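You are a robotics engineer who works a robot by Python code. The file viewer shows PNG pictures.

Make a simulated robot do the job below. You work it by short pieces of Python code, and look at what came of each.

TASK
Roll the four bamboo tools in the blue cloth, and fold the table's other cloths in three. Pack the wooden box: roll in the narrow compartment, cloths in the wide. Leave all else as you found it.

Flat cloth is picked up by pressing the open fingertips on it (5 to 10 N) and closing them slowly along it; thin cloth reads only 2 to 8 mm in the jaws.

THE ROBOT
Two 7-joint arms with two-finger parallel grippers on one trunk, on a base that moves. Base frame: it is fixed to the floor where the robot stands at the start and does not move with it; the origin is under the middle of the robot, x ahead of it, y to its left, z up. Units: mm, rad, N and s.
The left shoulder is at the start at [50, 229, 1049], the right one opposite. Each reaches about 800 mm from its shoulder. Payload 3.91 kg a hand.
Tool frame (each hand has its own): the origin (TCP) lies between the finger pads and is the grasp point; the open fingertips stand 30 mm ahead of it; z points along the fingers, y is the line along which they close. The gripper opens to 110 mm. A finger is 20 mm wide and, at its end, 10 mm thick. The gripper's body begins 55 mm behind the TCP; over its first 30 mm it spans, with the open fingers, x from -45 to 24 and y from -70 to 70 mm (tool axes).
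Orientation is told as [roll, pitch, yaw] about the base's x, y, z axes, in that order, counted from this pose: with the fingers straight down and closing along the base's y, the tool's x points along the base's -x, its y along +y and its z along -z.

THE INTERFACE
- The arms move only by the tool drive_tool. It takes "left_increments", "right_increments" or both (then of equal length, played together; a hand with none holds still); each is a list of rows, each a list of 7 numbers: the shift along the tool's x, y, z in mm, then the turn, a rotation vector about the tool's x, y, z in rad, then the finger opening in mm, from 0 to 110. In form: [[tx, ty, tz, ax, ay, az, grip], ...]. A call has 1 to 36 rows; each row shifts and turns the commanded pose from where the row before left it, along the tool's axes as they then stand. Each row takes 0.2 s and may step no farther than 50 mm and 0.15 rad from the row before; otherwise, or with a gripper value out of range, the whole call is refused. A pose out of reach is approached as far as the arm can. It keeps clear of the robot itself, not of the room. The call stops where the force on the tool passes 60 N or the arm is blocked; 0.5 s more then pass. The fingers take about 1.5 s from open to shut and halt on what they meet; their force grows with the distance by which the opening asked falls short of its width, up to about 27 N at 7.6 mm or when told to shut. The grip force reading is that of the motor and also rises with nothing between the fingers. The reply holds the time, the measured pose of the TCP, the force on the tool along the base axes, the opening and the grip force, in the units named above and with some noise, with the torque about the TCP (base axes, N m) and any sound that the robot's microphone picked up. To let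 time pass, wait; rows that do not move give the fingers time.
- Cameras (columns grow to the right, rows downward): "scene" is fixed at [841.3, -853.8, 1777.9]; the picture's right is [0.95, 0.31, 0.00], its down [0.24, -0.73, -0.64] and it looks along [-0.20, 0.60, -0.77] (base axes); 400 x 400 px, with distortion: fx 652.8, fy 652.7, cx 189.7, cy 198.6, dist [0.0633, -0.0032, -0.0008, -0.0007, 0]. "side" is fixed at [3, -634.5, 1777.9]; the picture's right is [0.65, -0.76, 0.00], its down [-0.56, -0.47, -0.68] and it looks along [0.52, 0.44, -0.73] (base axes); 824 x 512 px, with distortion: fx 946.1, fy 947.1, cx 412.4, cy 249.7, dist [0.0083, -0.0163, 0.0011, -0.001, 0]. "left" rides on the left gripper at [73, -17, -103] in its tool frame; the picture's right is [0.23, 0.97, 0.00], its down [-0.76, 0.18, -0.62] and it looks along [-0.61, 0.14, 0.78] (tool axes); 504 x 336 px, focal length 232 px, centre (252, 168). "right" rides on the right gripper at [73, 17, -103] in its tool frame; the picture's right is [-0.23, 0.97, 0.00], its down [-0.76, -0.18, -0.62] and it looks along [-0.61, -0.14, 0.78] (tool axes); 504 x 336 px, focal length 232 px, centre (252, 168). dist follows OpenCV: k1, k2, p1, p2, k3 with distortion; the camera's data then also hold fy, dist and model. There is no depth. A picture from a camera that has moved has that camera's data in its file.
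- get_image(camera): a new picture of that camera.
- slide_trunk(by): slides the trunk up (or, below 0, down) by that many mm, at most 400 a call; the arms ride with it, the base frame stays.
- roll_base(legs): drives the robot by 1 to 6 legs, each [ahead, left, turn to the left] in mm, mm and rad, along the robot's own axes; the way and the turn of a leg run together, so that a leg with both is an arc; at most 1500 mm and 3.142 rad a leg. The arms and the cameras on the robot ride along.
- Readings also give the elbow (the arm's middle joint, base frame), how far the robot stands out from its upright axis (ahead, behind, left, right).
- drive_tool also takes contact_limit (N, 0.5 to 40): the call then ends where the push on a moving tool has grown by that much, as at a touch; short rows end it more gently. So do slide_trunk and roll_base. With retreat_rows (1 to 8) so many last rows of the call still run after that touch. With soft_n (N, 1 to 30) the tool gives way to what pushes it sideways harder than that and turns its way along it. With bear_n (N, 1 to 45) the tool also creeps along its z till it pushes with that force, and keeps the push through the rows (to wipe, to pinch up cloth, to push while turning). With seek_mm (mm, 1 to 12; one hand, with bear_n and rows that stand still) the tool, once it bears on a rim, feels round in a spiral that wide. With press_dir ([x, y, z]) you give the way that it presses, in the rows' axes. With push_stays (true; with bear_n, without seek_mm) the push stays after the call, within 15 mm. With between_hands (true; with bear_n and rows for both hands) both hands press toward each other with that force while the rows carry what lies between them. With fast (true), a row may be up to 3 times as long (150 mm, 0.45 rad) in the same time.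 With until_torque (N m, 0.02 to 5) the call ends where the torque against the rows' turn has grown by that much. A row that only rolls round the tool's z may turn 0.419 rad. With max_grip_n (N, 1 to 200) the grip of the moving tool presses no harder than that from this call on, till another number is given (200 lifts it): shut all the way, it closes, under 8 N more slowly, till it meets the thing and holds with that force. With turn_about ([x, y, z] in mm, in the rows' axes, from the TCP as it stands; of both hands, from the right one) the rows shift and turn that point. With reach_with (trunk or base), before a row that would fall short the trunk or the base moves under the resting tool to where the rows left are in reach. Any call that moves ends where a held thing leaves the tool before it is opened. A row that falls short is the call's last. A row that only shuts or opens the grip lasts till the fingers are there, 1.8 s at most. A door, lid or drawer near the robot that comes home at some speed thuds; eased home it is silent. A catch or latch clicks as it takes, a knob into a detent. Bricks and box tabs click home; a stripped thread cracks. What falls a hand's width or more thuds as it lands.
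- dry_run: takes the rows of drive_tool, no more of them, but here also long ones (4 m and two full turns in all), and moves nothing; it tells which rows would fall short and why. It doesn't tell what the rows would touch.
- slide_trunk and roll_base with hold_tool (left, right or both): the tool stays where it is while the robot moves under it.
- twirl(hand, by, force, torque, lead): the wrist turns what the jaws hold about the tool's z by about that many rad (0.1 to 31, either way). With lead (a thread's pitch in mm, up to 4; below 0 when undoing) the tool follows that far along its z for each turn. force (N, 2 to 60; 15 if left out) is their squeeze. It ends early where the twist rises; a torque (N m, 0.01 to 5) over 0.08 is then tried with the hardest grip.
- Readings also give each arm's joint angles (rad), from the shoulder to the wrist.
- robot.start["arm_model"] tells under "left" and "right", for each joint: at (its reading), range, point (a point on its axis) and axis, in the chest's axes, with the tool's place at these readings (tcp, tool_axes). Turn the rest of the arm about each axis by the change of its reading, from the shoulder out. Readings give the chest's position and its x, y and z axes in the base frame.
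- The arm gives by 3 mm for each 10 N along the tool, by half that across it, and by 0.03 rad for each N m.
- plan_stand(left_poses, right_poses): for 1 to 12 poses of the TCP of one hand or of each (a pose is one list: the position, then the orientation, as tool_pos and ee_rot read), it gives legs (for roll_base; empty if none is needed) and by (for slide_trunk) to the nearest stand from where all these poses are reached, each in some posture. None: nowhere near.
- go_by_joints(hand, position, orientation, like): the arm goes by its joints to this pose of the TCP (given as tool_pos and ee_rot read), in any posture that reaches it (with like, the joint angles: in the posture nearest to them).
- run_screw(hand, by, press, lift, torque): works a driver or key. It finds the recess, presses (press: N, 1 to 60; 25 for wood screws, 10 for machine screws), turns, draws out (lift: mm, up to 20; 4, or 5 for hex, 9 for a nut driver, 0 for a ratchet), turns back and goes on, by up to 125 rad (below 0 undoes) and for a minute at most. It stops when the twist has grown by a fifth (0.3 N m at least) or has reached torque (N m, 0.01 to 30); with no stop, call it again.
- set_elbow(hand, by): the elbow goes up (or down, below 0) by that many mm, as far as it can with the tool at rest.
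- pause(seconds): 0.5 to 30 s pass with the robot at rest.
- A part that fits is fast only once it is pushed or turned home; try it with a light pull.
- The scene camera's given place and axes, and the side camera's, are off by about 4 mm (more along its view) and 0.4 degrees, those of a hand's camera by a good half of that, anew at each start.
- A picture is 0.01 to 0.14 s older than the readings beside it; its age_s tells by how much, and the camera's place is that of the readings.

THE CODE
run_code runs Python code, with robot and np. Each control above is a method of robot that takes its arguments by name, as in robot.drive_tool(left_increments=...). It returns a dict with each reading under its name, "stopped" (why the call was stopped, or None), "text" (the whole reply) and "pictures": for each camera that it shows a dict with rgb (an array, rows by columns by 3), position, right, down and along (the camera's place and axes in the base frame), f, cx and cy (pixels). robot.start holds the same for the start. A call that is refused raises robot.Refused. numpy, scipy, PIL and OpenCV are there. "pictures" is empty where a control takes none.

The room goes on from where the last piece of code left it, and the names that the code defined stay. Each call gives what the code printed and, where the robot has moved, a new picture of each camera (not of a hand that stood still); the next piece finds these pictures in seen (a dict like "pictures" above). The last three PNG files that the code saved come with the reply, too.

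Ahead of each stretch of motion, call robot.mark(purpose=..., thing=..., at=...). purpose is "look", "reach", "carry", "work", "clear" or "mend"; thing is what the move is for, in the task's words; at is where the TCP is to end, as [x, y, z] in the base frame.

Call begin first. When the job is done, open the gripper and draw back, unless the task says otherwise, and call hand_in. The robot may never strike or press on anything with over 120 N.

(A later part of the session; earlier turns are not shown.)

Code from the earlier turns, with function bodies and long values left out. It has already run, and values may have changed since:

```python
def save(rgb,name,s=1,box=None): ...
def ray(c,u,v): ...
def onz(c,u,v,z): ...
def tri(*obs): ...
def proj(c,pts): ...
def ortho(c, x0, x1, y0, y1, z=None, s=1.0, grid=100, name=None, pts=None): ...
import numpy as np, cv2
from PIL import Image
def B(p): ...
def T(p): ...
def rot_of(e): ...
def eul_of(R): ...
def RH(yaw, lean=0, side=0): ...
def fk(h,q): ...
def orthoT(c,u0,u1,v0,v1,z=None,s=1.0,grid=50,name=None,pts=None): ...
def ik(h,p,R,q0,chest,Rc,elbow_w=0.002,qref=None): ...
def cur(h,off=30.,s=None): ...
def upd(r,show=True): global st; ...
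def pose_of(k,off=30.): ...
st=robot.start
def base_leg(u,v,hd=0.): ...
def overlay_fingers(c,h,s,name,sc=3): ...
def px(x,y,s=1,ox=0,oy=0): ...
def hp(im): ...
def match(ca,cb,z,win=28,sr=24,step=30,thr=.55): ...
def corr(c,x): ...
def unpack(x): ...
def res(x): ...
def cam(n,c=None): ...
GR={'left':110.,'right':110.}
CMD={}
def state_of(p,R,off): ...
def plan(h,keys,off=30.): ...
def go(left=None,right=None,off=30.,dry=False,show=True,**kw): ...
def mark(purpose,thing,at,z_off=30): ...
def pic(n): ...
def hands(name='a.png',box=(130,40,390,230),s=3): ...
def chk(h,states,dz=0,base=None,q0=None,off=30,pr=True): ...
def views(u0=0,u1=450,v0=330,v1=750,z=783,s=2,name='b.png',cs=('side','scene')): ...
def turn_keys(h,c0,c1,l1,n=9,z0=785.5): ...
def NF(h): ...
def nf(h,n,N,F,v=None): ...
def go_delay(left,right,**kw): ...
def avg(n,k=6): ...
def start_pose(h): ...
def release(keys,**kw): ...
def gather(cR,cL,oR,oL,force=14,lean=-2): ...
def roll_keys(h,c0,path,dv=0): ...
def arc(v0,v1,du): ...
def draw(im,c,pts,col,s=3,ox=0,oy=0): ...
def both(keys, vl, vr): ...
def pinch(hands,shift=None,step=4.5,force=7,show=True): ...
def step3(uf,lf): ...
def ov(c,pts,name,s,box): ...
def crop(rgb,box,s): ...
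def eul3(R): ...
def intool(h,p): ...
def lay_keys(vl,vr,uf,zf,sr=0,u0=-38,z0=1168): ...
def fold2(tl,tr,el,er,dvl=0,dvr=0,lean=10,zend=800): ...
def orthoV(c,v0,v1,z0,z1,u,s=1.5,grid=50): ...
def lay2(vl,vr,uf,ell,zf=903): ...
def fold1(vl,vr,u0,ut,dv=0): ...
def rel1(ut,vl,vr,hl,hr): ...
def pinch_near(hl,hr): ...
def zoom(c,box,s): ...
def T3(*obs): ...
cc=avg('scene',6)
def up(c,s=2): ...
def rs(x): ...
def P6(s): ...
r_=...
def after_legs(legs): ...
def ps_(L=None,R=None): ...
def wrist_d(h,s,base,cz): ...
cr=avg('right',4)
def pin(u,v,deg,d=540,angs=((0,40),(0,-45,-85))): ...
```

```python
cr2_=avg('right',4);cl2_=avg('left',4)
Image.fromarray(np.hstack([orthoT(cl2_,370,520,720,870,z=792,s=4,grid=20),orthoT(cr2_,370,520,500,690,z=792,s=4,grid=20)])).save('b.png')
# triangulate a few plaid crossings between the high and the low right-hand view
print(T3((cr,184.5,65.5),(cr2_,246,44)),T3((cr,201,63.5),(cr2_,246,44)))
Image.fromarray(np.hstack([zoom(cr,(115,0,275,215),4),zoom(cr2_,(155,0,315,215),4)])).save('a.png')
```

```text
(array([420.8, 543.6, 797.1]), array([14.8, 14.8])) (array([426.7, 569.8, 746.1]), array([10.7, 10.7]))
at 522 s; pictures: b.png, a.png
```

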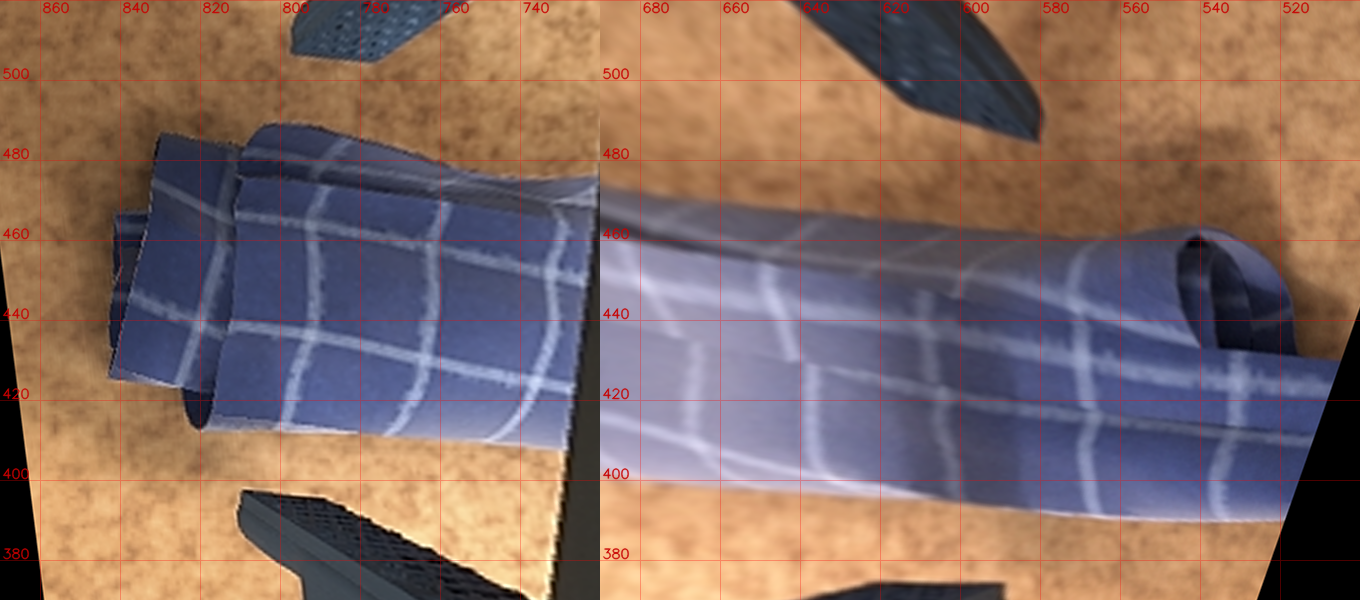

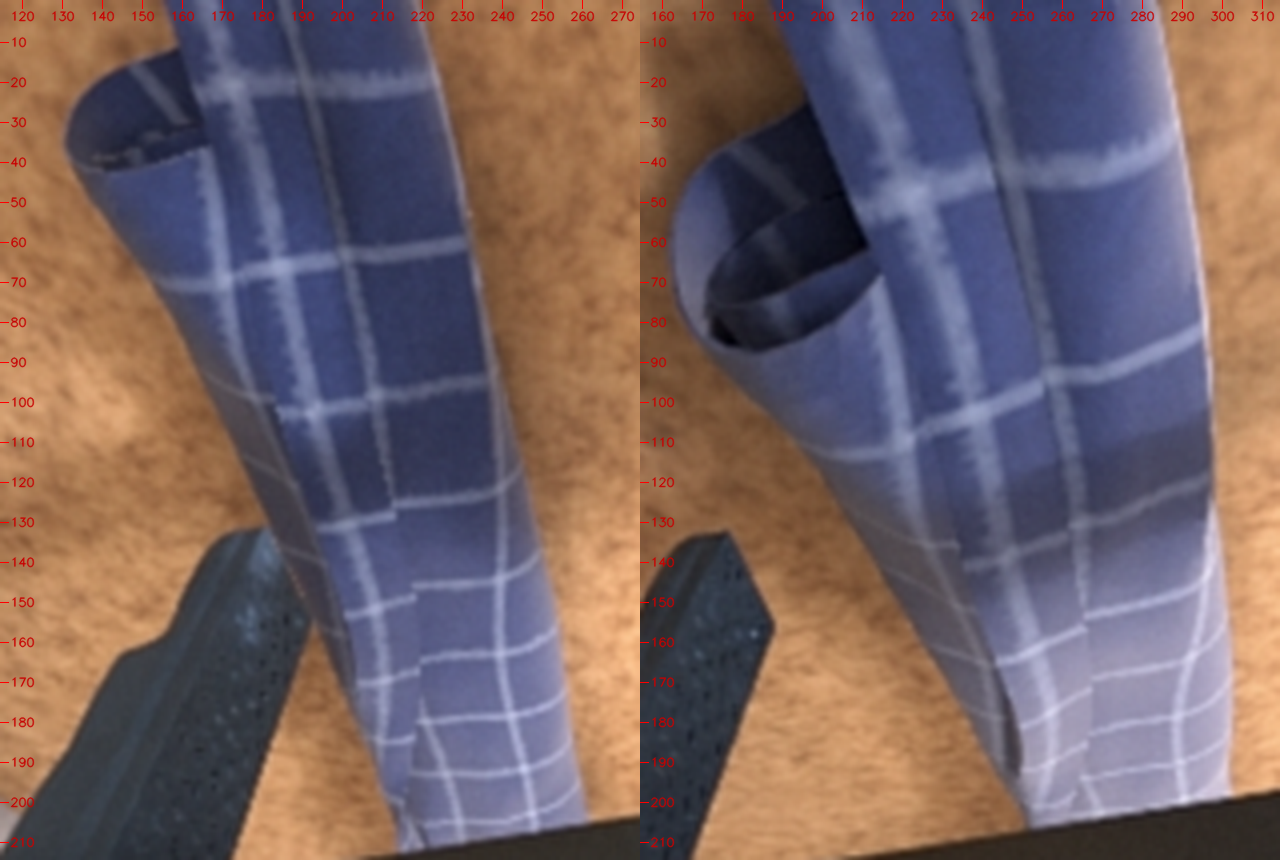

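```python
mark('reach','roll',[425,584,790])
go(left=[(3,[448,800,785,-96,0,0],96)],right=[(3,[425,584,790,84,-2,-22],86)],show=False)
print(st['left_wrist_force'],st['right_wrist_force'])
go(left=[(8,None,24),(1,None,0),(3,None,0)],right=[(3,None,76),(5,None,40),(1,None,0),(3,None,0)],max_grip_n=10)
if 25<st['right_opening']<60 and 3<st['left_opening']<35:
    mark('carry','roll',[410,584,830])
    go(left=[(4,[428,800,824,-95,-6,0],0)],right=[(4,[410,584,832,85,-3,-22],0)])
hands('a.png',box=(80,0,420,230),s=2)
```

```text
[-0.5, 0.1, 0.1] [-0.2, -0.2, -1.2]
l tip [447.6 799.6 784.4 -95.9  -0.1   0.   20.6] F [-0.2  0.1  1.7] g 8.5 q [ 1.64  0.12 -1.94  0.71  1.89 -1.4  -1.12] el [ 186.  939. 1050.]
r tip [424.9 584.2 789.6  83.8  -2.3 -21.9  35.1] F [-0.2  0.1 -0.5] g 8.0 q [ 1.62  0.44 -1.82  1.07  2.04 -1.15 -0.96] el [ 163.  349. 1044.]
t 532.0 base [-176.  690.] -0.0 chest z 1035.2
  >> stops so far: 2
STOPPED: stopped in row 4 (right hand): the held thing left the tool; the commanded pose is now the measured one
l tip [428.7 800.5 823.  -95.2  -5.9   0.2  13. ] F [-0.2 -0.1 -1.1] g 4.9 q [ 1.79  0.26 -1.98  1.08  1.86 -1.3  -0.91] el [ 174.  986. 1092.]
r tip [410.1 583.8 831.3  84.8  -3.  -22.   18.3] F [-0.2  0.6 -1.2] g 0.0 q [ 1.72  0.5  -1.83  1.2   2.05 -1.17 -0.9 ] el [ 153.  332. 1070.]
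t 533.5 base [-176.  690.] -0.0 chest z 1033.5
  >> stops so far: 2
at 534 s; pictures: scene, right, left, side, a.png
```

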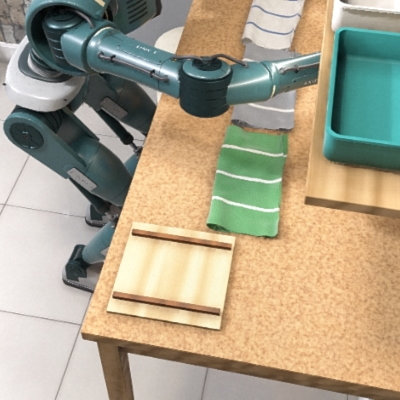

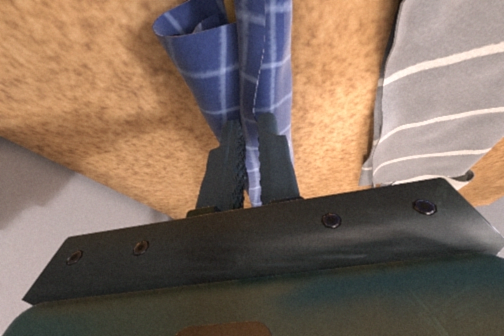

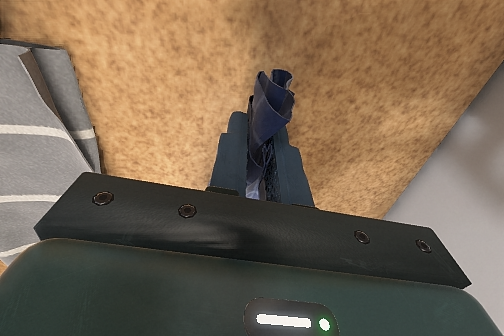

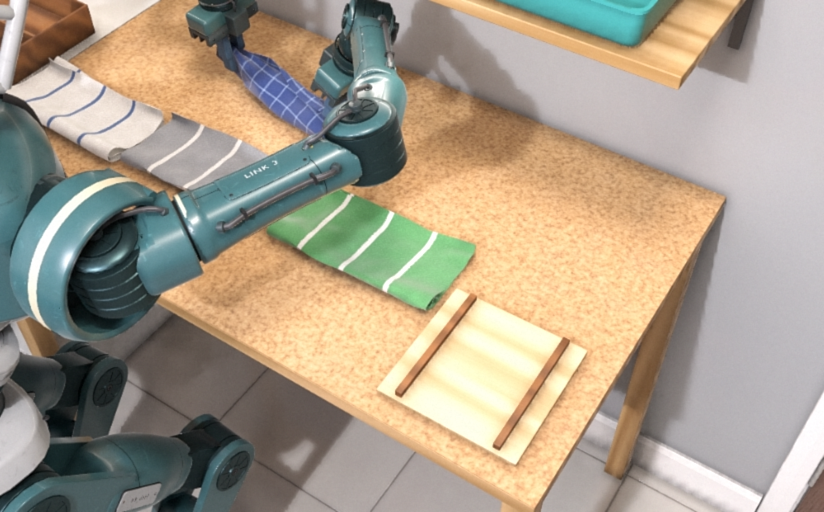

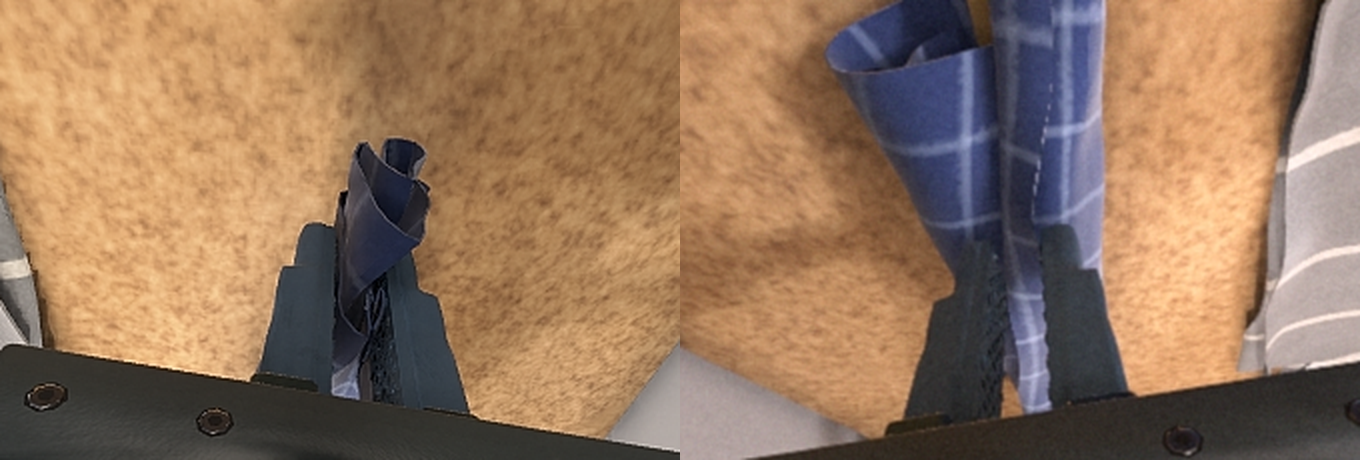

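```python
cr=pic('right');cs=pic('side');cl=pic('left')
Image.fromarray(zoom(cr,(140,0,330,215),5)).save('a.png')
Image.fromarray(zoom(cs,(190,20,400,170),6)).save('b.png')
print(st['text'])
```

```text
clock: 533.5
left_tool_pos: [815.9, 447.8, 852.8]
left_ee_rot: [0.103, 0.005, -1.532]
left_wrist_force: [-0.2, -0.1, -1.1]
left_ft_torque: [0.01, -0.05, 0.01]
left_opening: 13.0
left_gripper_force: 4.9
left_joint angles: [1.791, 0.265, -1.976, 1.077, 1.859, -1.3, -0.911]
left_elbow: [542.1, 599.1, 1092.0]
right_tool_pos: [828.5, 219.4, 859.1]
right_ee_rot: [-0.019, -0.387, 1.623]
right_wrist_force: [-0.3, 0.6, -1.2]
right_ft_torque: [-0.02, -0.03, -0.01]
right_opening: 18.3
right_gripper_force: 0.0
right_joint angles: [1.719, 0.503, -1.833, 1.201, 2.054, -1.173, -0.899]
right_elbow: [605.8, -52.0, 1070.0]
left joints allow a turn about the tool's z of: [2.094, -4.014]
right joints allow a turn about the tool's z of: [4.189, -2.094]
trunk travel left (down, up): [-253.0, 250.0]
robot x, y, heading: [233.3, 261.0, 0.129]
stands out: [650.0, 300.0, 360.0, 430.0]
chest position: [234.1, 264.4, 1033.5]
chest axes: [[0.9918, 0.1275, -0.0001], [-0.1275, 0.9918, 0.0], [0.0001, 0.0, 1.0]]
stops so far: 2
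stopped in row 4 (right hand): the held thing left the tool; the commanded pose is now the measured one
at 534 s; pictures: a.png, b.png
```

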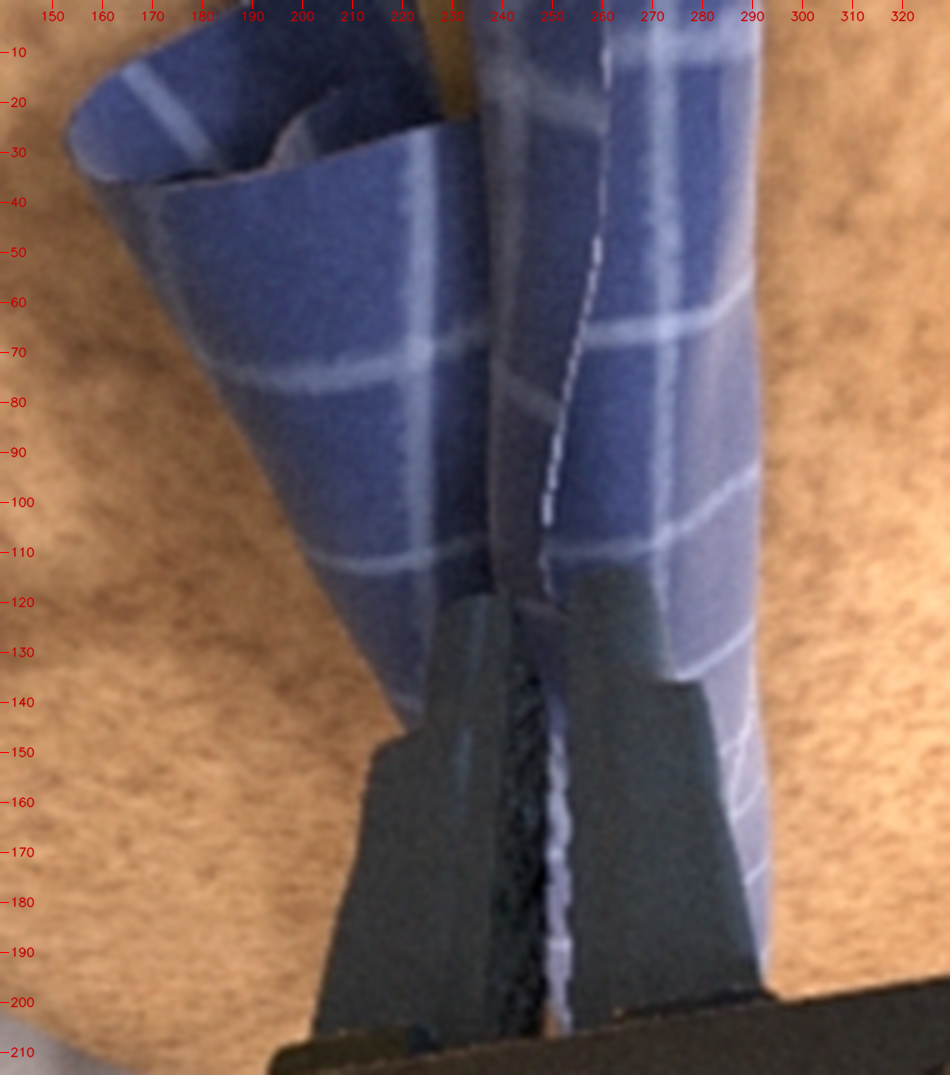

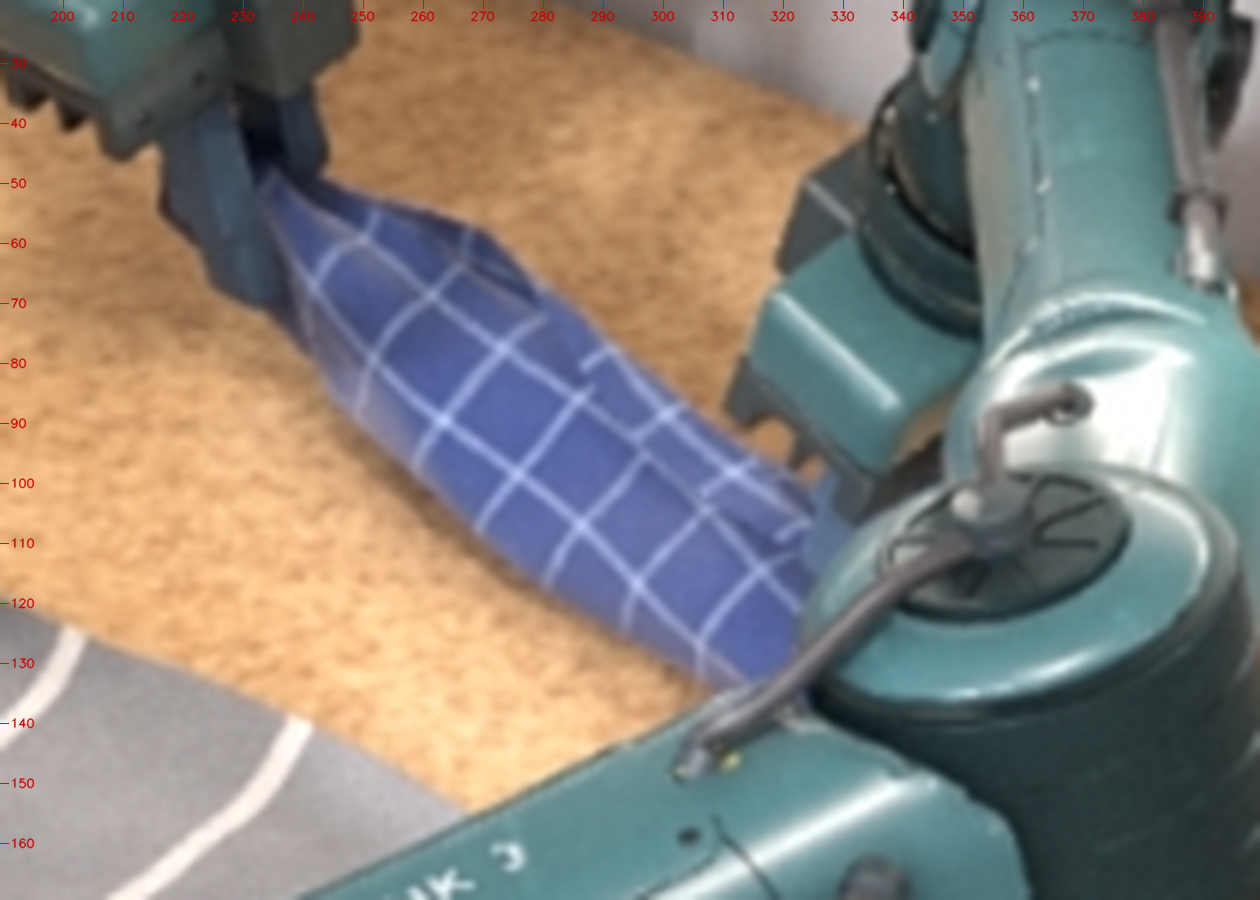

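```python
mark('mend','roll',[420,586,815])
CMD.clear();GR['right']=15.
go(left=[(5,[436,800,792,-95,-3,0],0)],right=[(2,[418,584,830,85,-3,-19],45),(3,[420,586,820,85,-3,-12],88)],max_grip_n=18)
cr=pic('right');cl=pic('left')
Image.fromarray(np.hstack([orthoT(cl,370,520,720,870,z=792,s=4,grid=20),orthoT(cr,360,510,490,690,z=792,s=4,grid=20)])).save('b.png')
Image.fromarray(zoom(cr,(140,0,350,215),4)).save('a.png')
```

```text
l tip [435.5 800.1 796.6 -95.   -3.3  -0.1  12.6] F [-3.   1.6  8.1] g 15.1 q [ 1.71  0.21 -1.96  0.94  1.87 -1.33 -0.98] el [ 180.  968. 1069.]
r tip [420.  586.2 820.   85.   -3.3 -12.1  88.2] F [-0.2 -0.1 -1. ] g 0.0 q [ 1.74  0.38 -1.89  1.11  1.96 -1.24 -0.84] el [ 167.  367. 1077.]
t 536.4 base [-176.  690.] -0.0 chest z 1033.8
  >> stops so far: 2
at 536 s; pictures: scene, right, left, side, b.png, a.png
```

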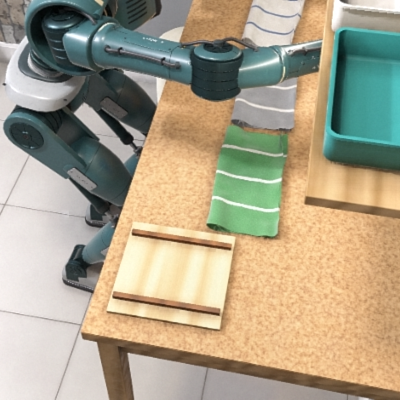

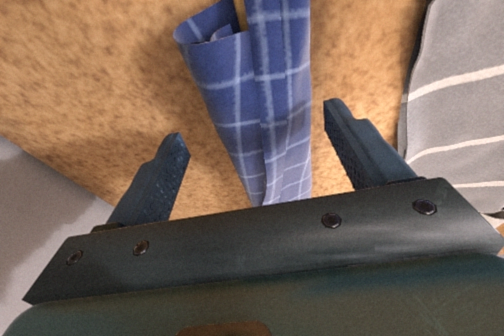

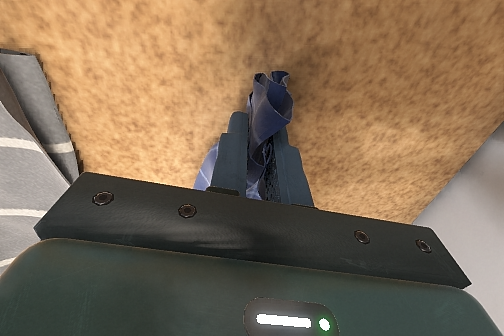

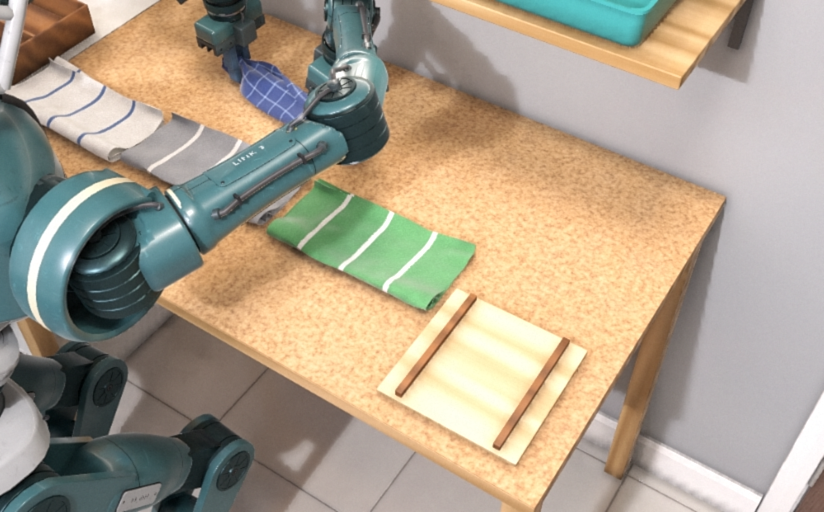

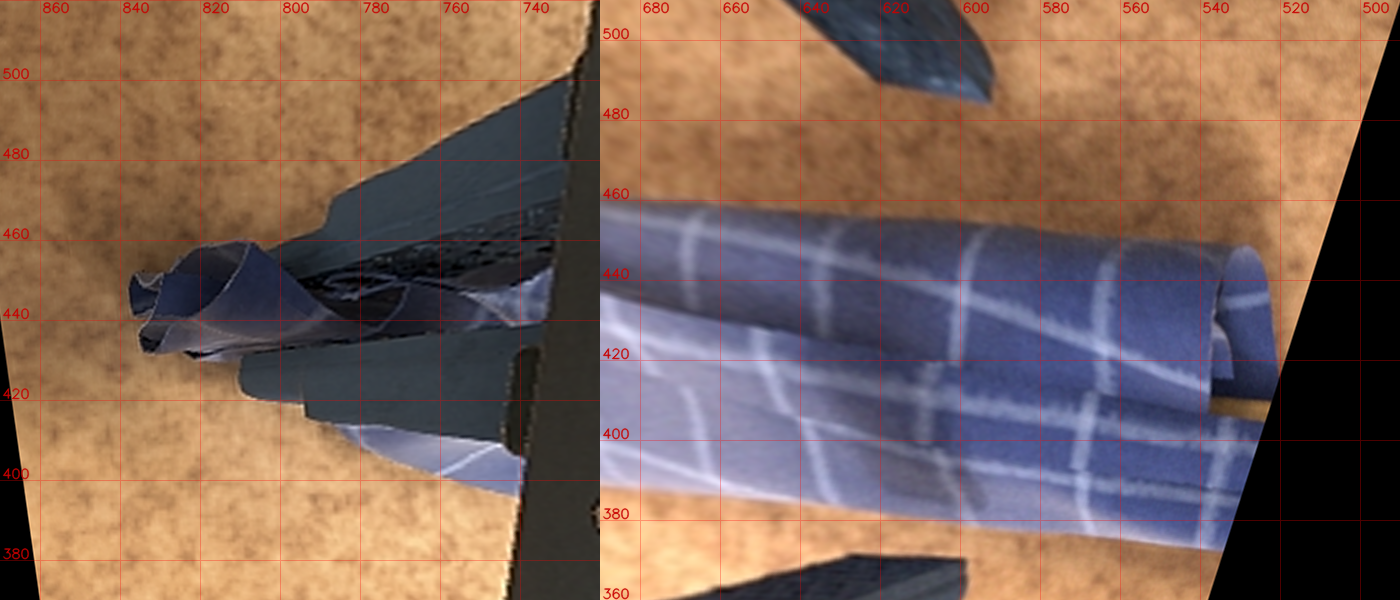

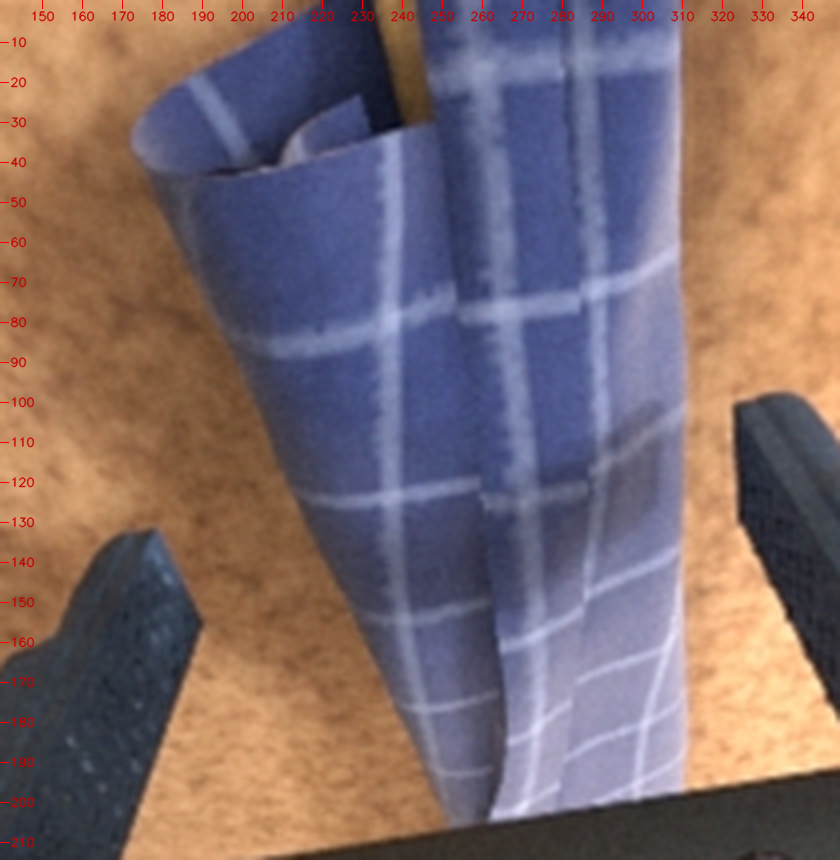

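```python
mark('mend','roll',[415,606,790])
go(left=[(2,[435,799,812,-95,-4,0],0),(4,[433,795,850,-95,-6,0],0)],right=[(2,[415,598,812,85,-2,-18],92),(4,[415,607,791,85,-2,-24],90)])
cr=pic('right');cl=pic('left');cs=pic('side')
Image.fromarray(np.hstack([zoom(cr,(140,0,350,215),4),zoom(cl,(160,0,350,215),4)])).save('a.png')
Image.fromarray(zoom(cs,(190,0,400,170),5)).save('b.png')
```

```text
l tip [432.5 795.7 848.6 -94.9  -6.    0.1  10.9] F [-0.5  0.3 -1.1] g 14.5 q [ 1.82  0.24 -1.95  1.03  1.87 -1.35 -0.92] el [ 174.  979. 1102.]
r tip [414.9 607.  790.9  85.   -1.9 -24.1  89.2] F [-0.5  0.3 -1. ] g 0.1 q [ 1.61  0.44 -1.8   1.12  2.04 -1.13 -0.93] el [ 163.  350. 1041.]
t 538.5 base [-176.  690.] -0.0 chest z 1034.2
  >> stops so far: 2
at 539 s; pictures: scene, right, left, side, a.png, b.png
```

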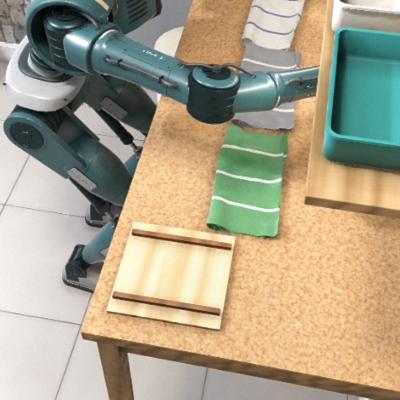

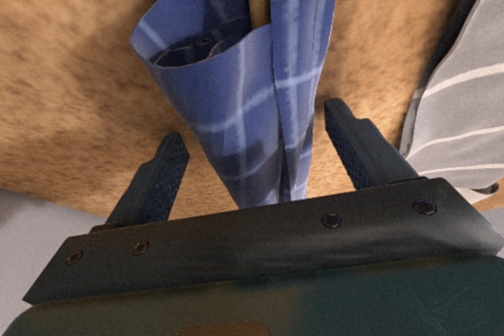

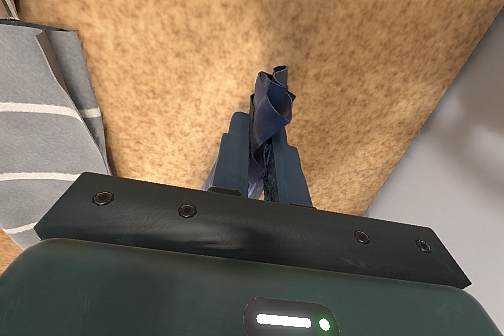

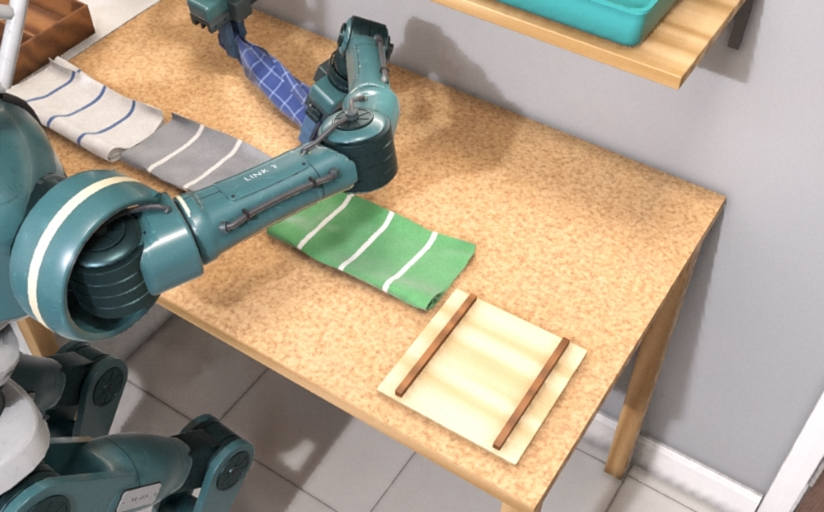

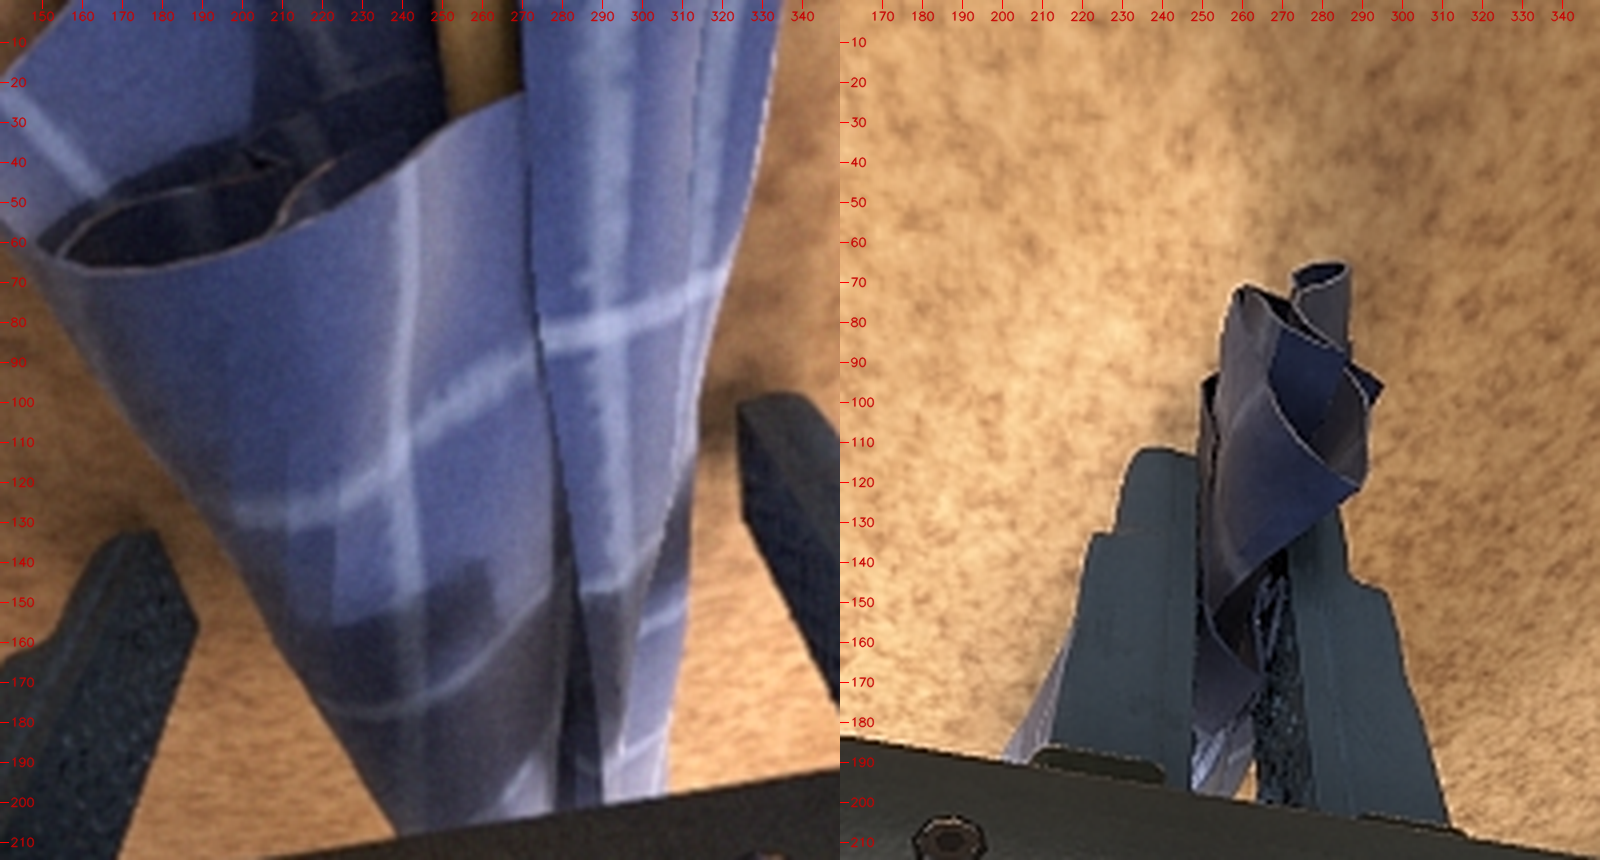

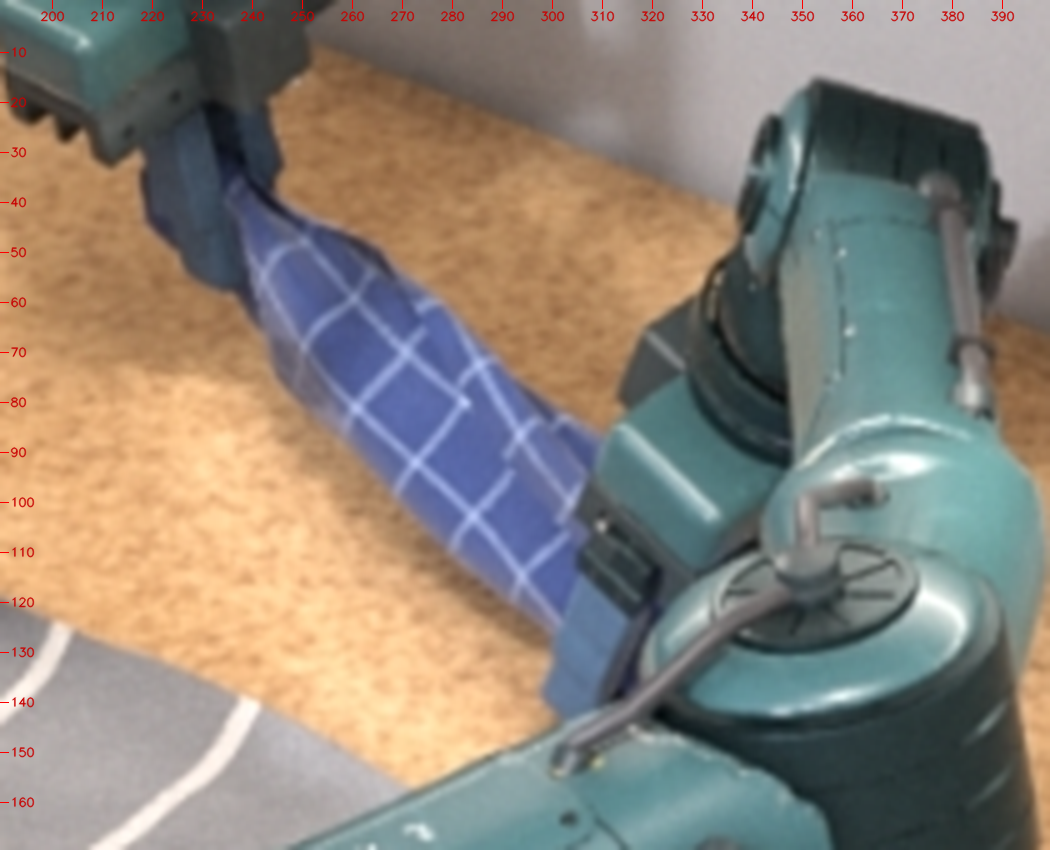

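```python
mark('mend','roll',[415,607,825])
go(left=[(11,None,0)],right=[(1,[415,607.5,789,85,-2,-24],80),(5,None,40),(1,None,0),(4,None,0)],max_grip_n=22)
o1=st['right_opening']
if o1>15:
    go(left=[(5,[432,797,838,-95,-6,0],0)],right=[(5,[414,604,826,85,-3,-20],0)])
cr=pic('right');cl=pic('left');cs=pic('side')
Image.fromarray(np.hstack([zoom(cr,(140,0,350,215),4),zoom(cl,(160,0,350,215),4)])).save('a.png')
Image.fromarray(zoom(cs,(190,0,400,170),5)).save('b.png')
```

```text
l tip [432.5 796.  848.4 -94.7  -6.   -0.   10.7] F [-0.6  0.3 -2.5] g 27.4 q [ 1.82  0.24 -1.95  1.03  1.87 -1.35 -0.92] el [ 173.  978. 1102.]
r tip [416.4 607.7 792.1  84.4  -2.8 -24.3  29.2] F [-1.1 -0.3  2.7] g 20.2 q [ 1.61  0.44 -1.8   1.13  2.03 -1.11 -0.92] el [ 162.  349. 1041.]
t 542.4 base [-176.  690.] -0.0 chest z 1034.2
  >> stops so far: 2
l tip [432.9 797.1 838.4 -95.   -6.3   0.1  11.3] F [ 1.8  0.2 -0.5] g 26.6 q [ 1.8   0.25 -1.95  1.05  1.86 -1.33 -0.92] el [ 174.  981. 1098.]
r tip [413.5 603.  822.9  84.8  -2.9 -19.6  21.2] F [ 1.  -0.4 -1.8] g 16.1 q [ 1.7   0.43 -1.83  1.16  2.01 -1.18 -0.86] el [ 163.  353. 1068.]
t 544.0 base [-176.  690.] -0.0 chest z 1035.2
  >> stops so far: 2
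at 545 s; pictures: scene, right, left, side, a.png, b.png
```

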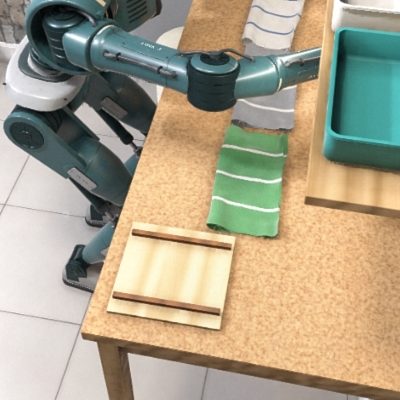

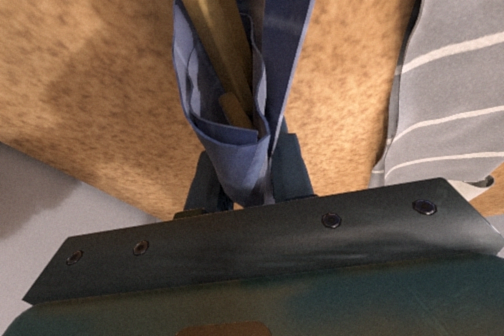

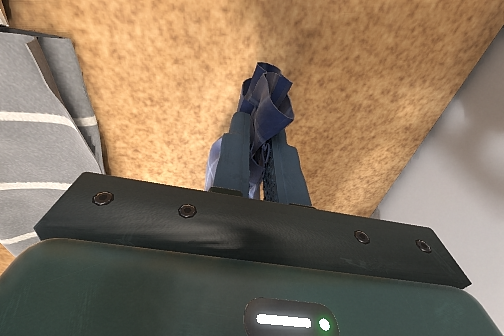

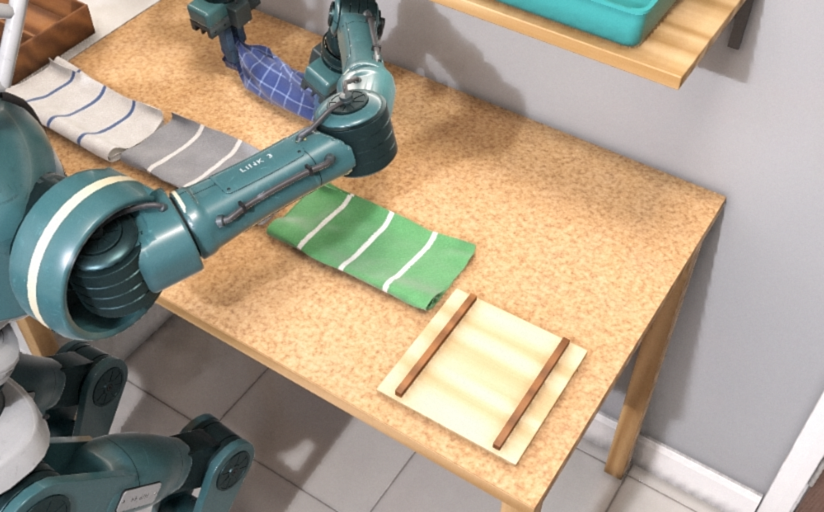

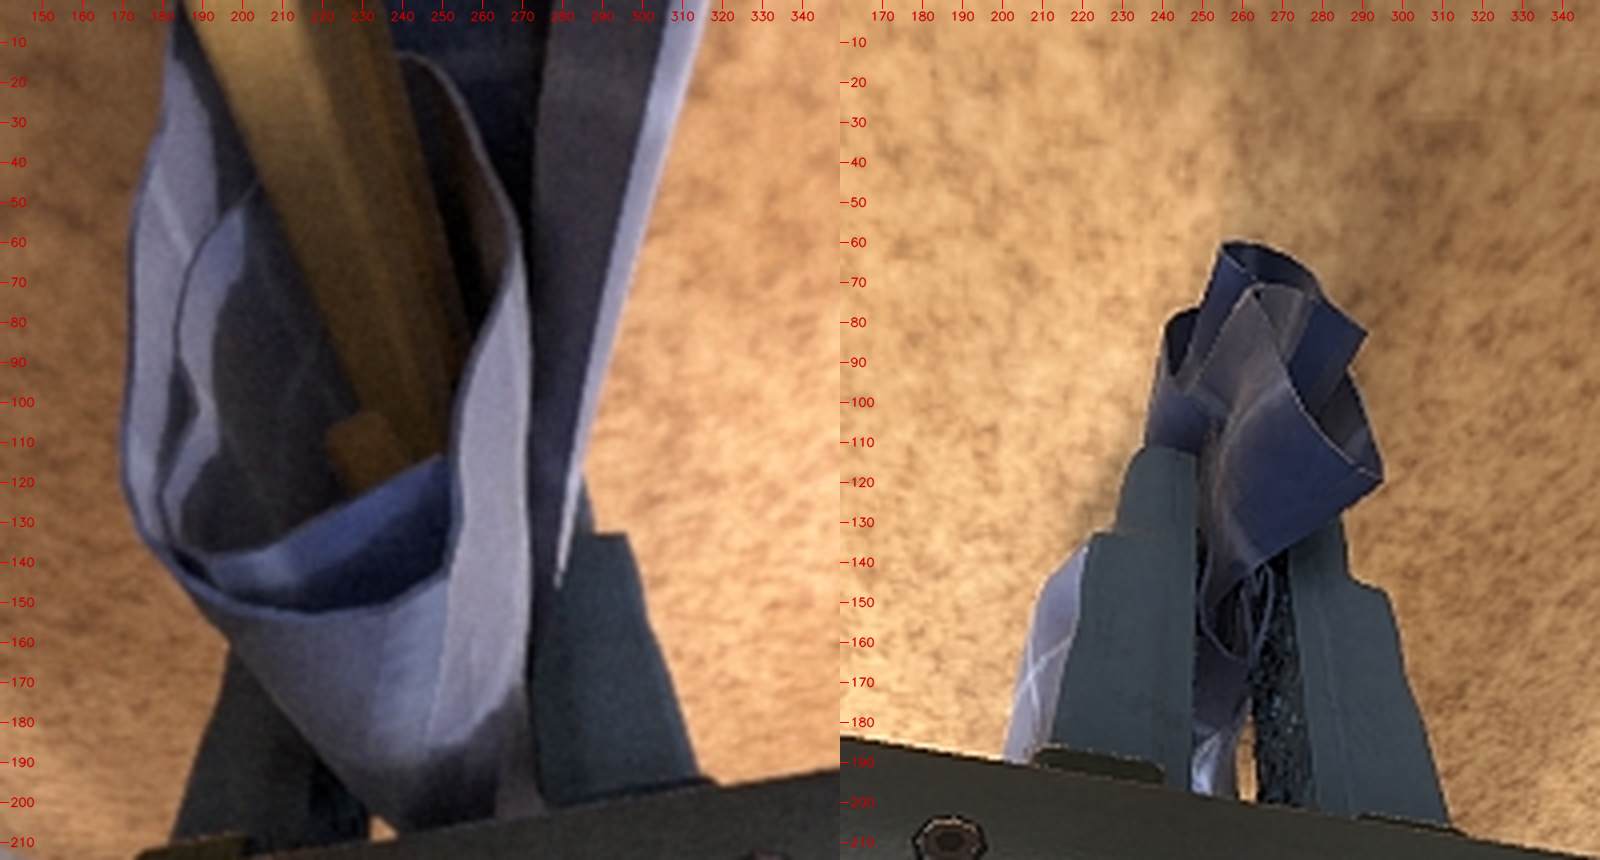

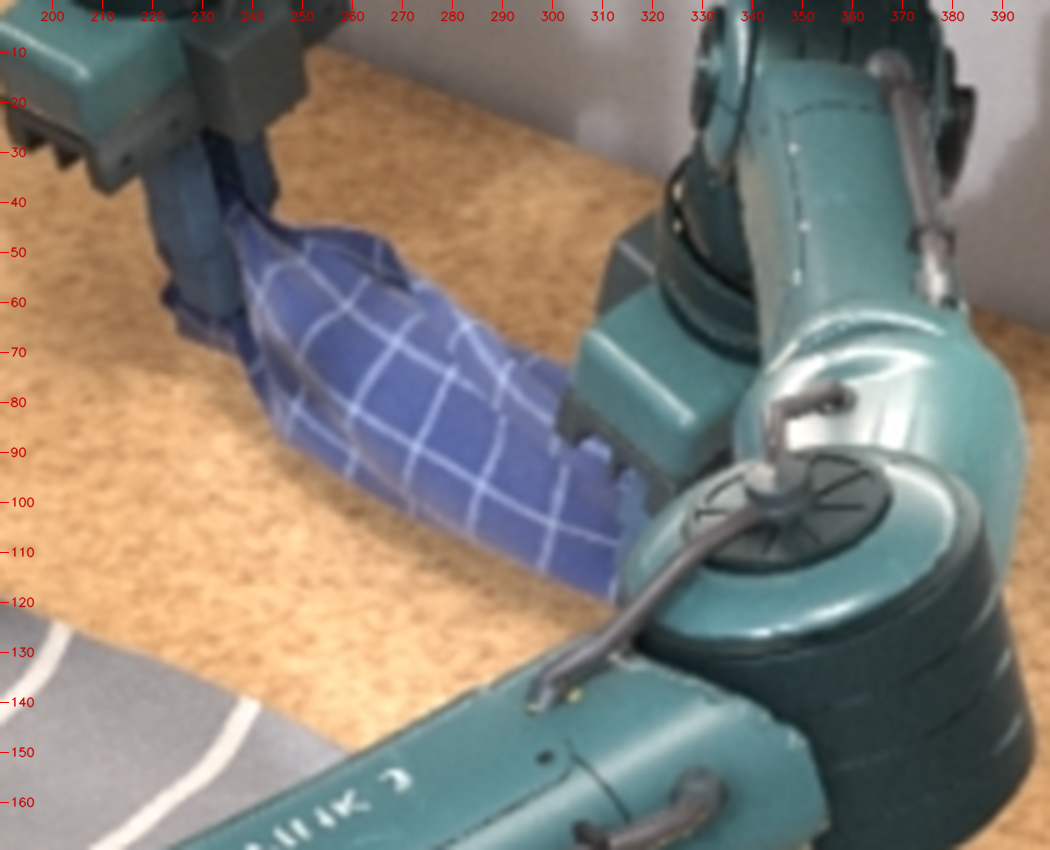

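```python
a0=cr['rgb'].astype(float)
r_=robot.get_image(camera='right');print(r_['clock'],r_['right_opening'],r_['right_gripper_force'],r_['left_opening'],r_['left_gripper_force'],r_['right_wrist_force'],r_['left_wrist_force'])
c1=pic('right')
Image.fromarray(np.hstack([zoom(dict(rgb=np.clip(c['rgb']*1.5,0,255)),(150,0,330,215),4) for c in (cr,c1)])).save('a.png')
cc=pic('scene');Image.fromarray(zoom(cc,(250,0,400,150),5)).save('b.png')
```

```text
Traceback (most recent call last):
  File "code195", line 2, in <module>
    r_=robot.get_image(camera='right');print(r_['clock'],r_['right_opening'],r_['right_gripper_force'],r_['left_opening'],r_['left_gripper_force'],r_['right_wrist_force'],r_['left_wrist_force'])
                                             ~~^^^^^^^^^
KeyError: 'clock'
at 546 s; pictures: none, as the robot has not moved
```

```python
c1=pic('right')
Image.fromarray(np.hstack([zoom(dict(rgb=np.clip(c['rgb']*1.5,0,255)),(150,0,330,215),4) for c in (cr,c1)])).save('a.png')
print(r_['text'])
```

```text
taken
at 546 s; pictures: a.png
```

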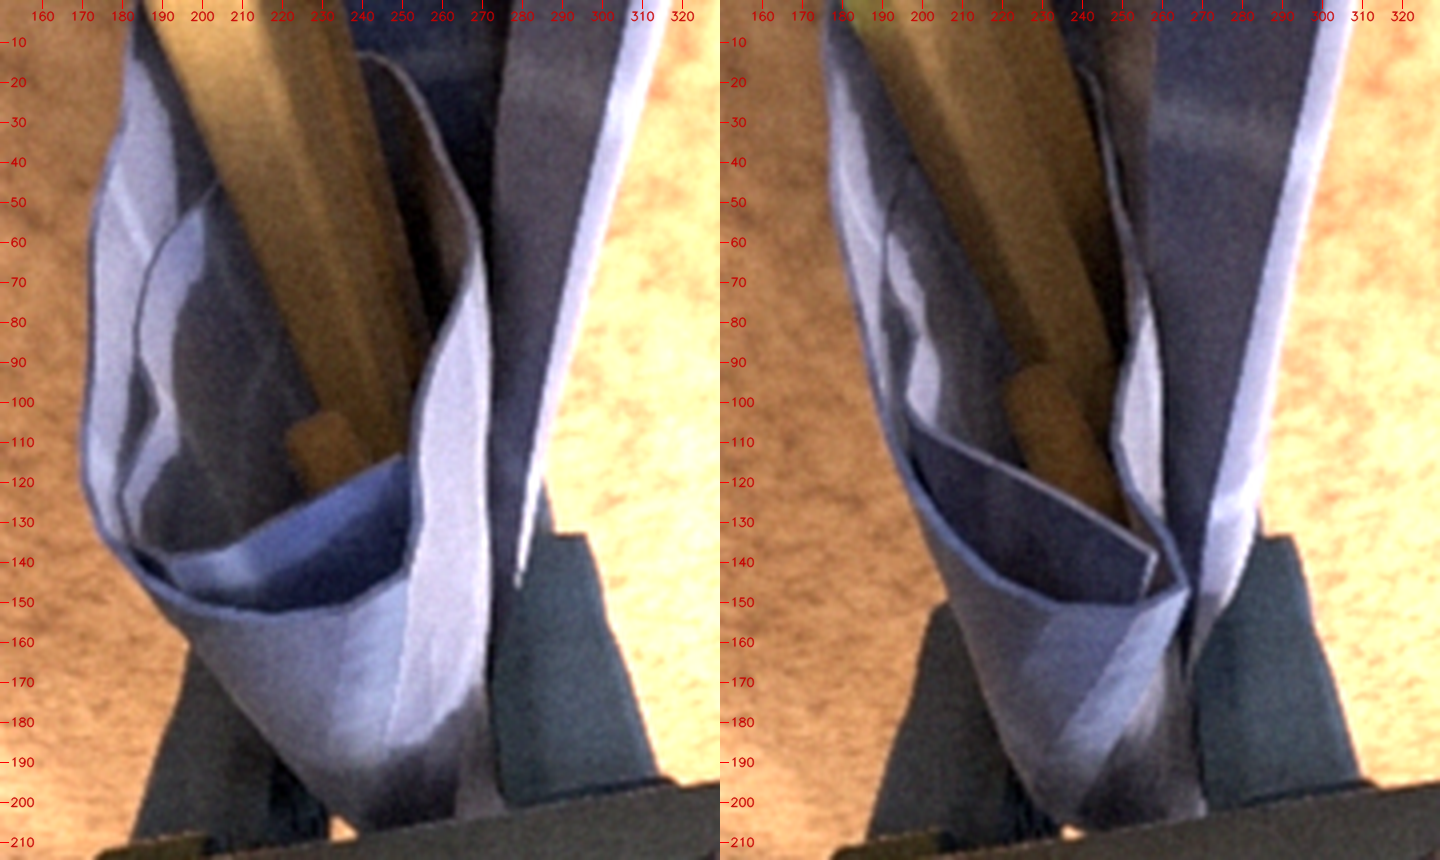

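```python
mark('carry','roll',[380,604,885])
go(left=[(6,[385,806,890,-93,-20,-4],0)],right=[(6,[380,606,885,87,-7,-18],0)])
cr=pic('right');cl=pic('left');cs=pic('side')
Image.fromarray(np.hstack([zoom(cr,(140,0,350,215),4),zoom(cl,(160,0,350,215),4)])).save('a.png')
Image.fromarray(zoom(cs,(150,0,400,170),5)).save('b.png')
```

```text
l tip [384.3 804.1 891.6 -92.7 -19.7  -3.6  10.3] F [ 0.6 -4.7  0.3] g 26.8 q [ 2.05  0.41 -2.03  1.57  1.67 -1.23 -0.5 ] el [ 139. 1030. 1159.]
r tip [378.8 607.6 885.4  87.8  -6.7 -18.1  18.3] F [-2.1  4.9 -3.4] g 19.7 q [ 1.87  0.52 -1.85  1.42  1.98 -1.18 -0.73] el [ 142.  327. 1111.]
t 547.4 base [-176.  690.] -0.0 chest z 1033.4
  >> stops so far: 2
at 548 s; pictures: scene, right, left, side, a.png, b.png
```

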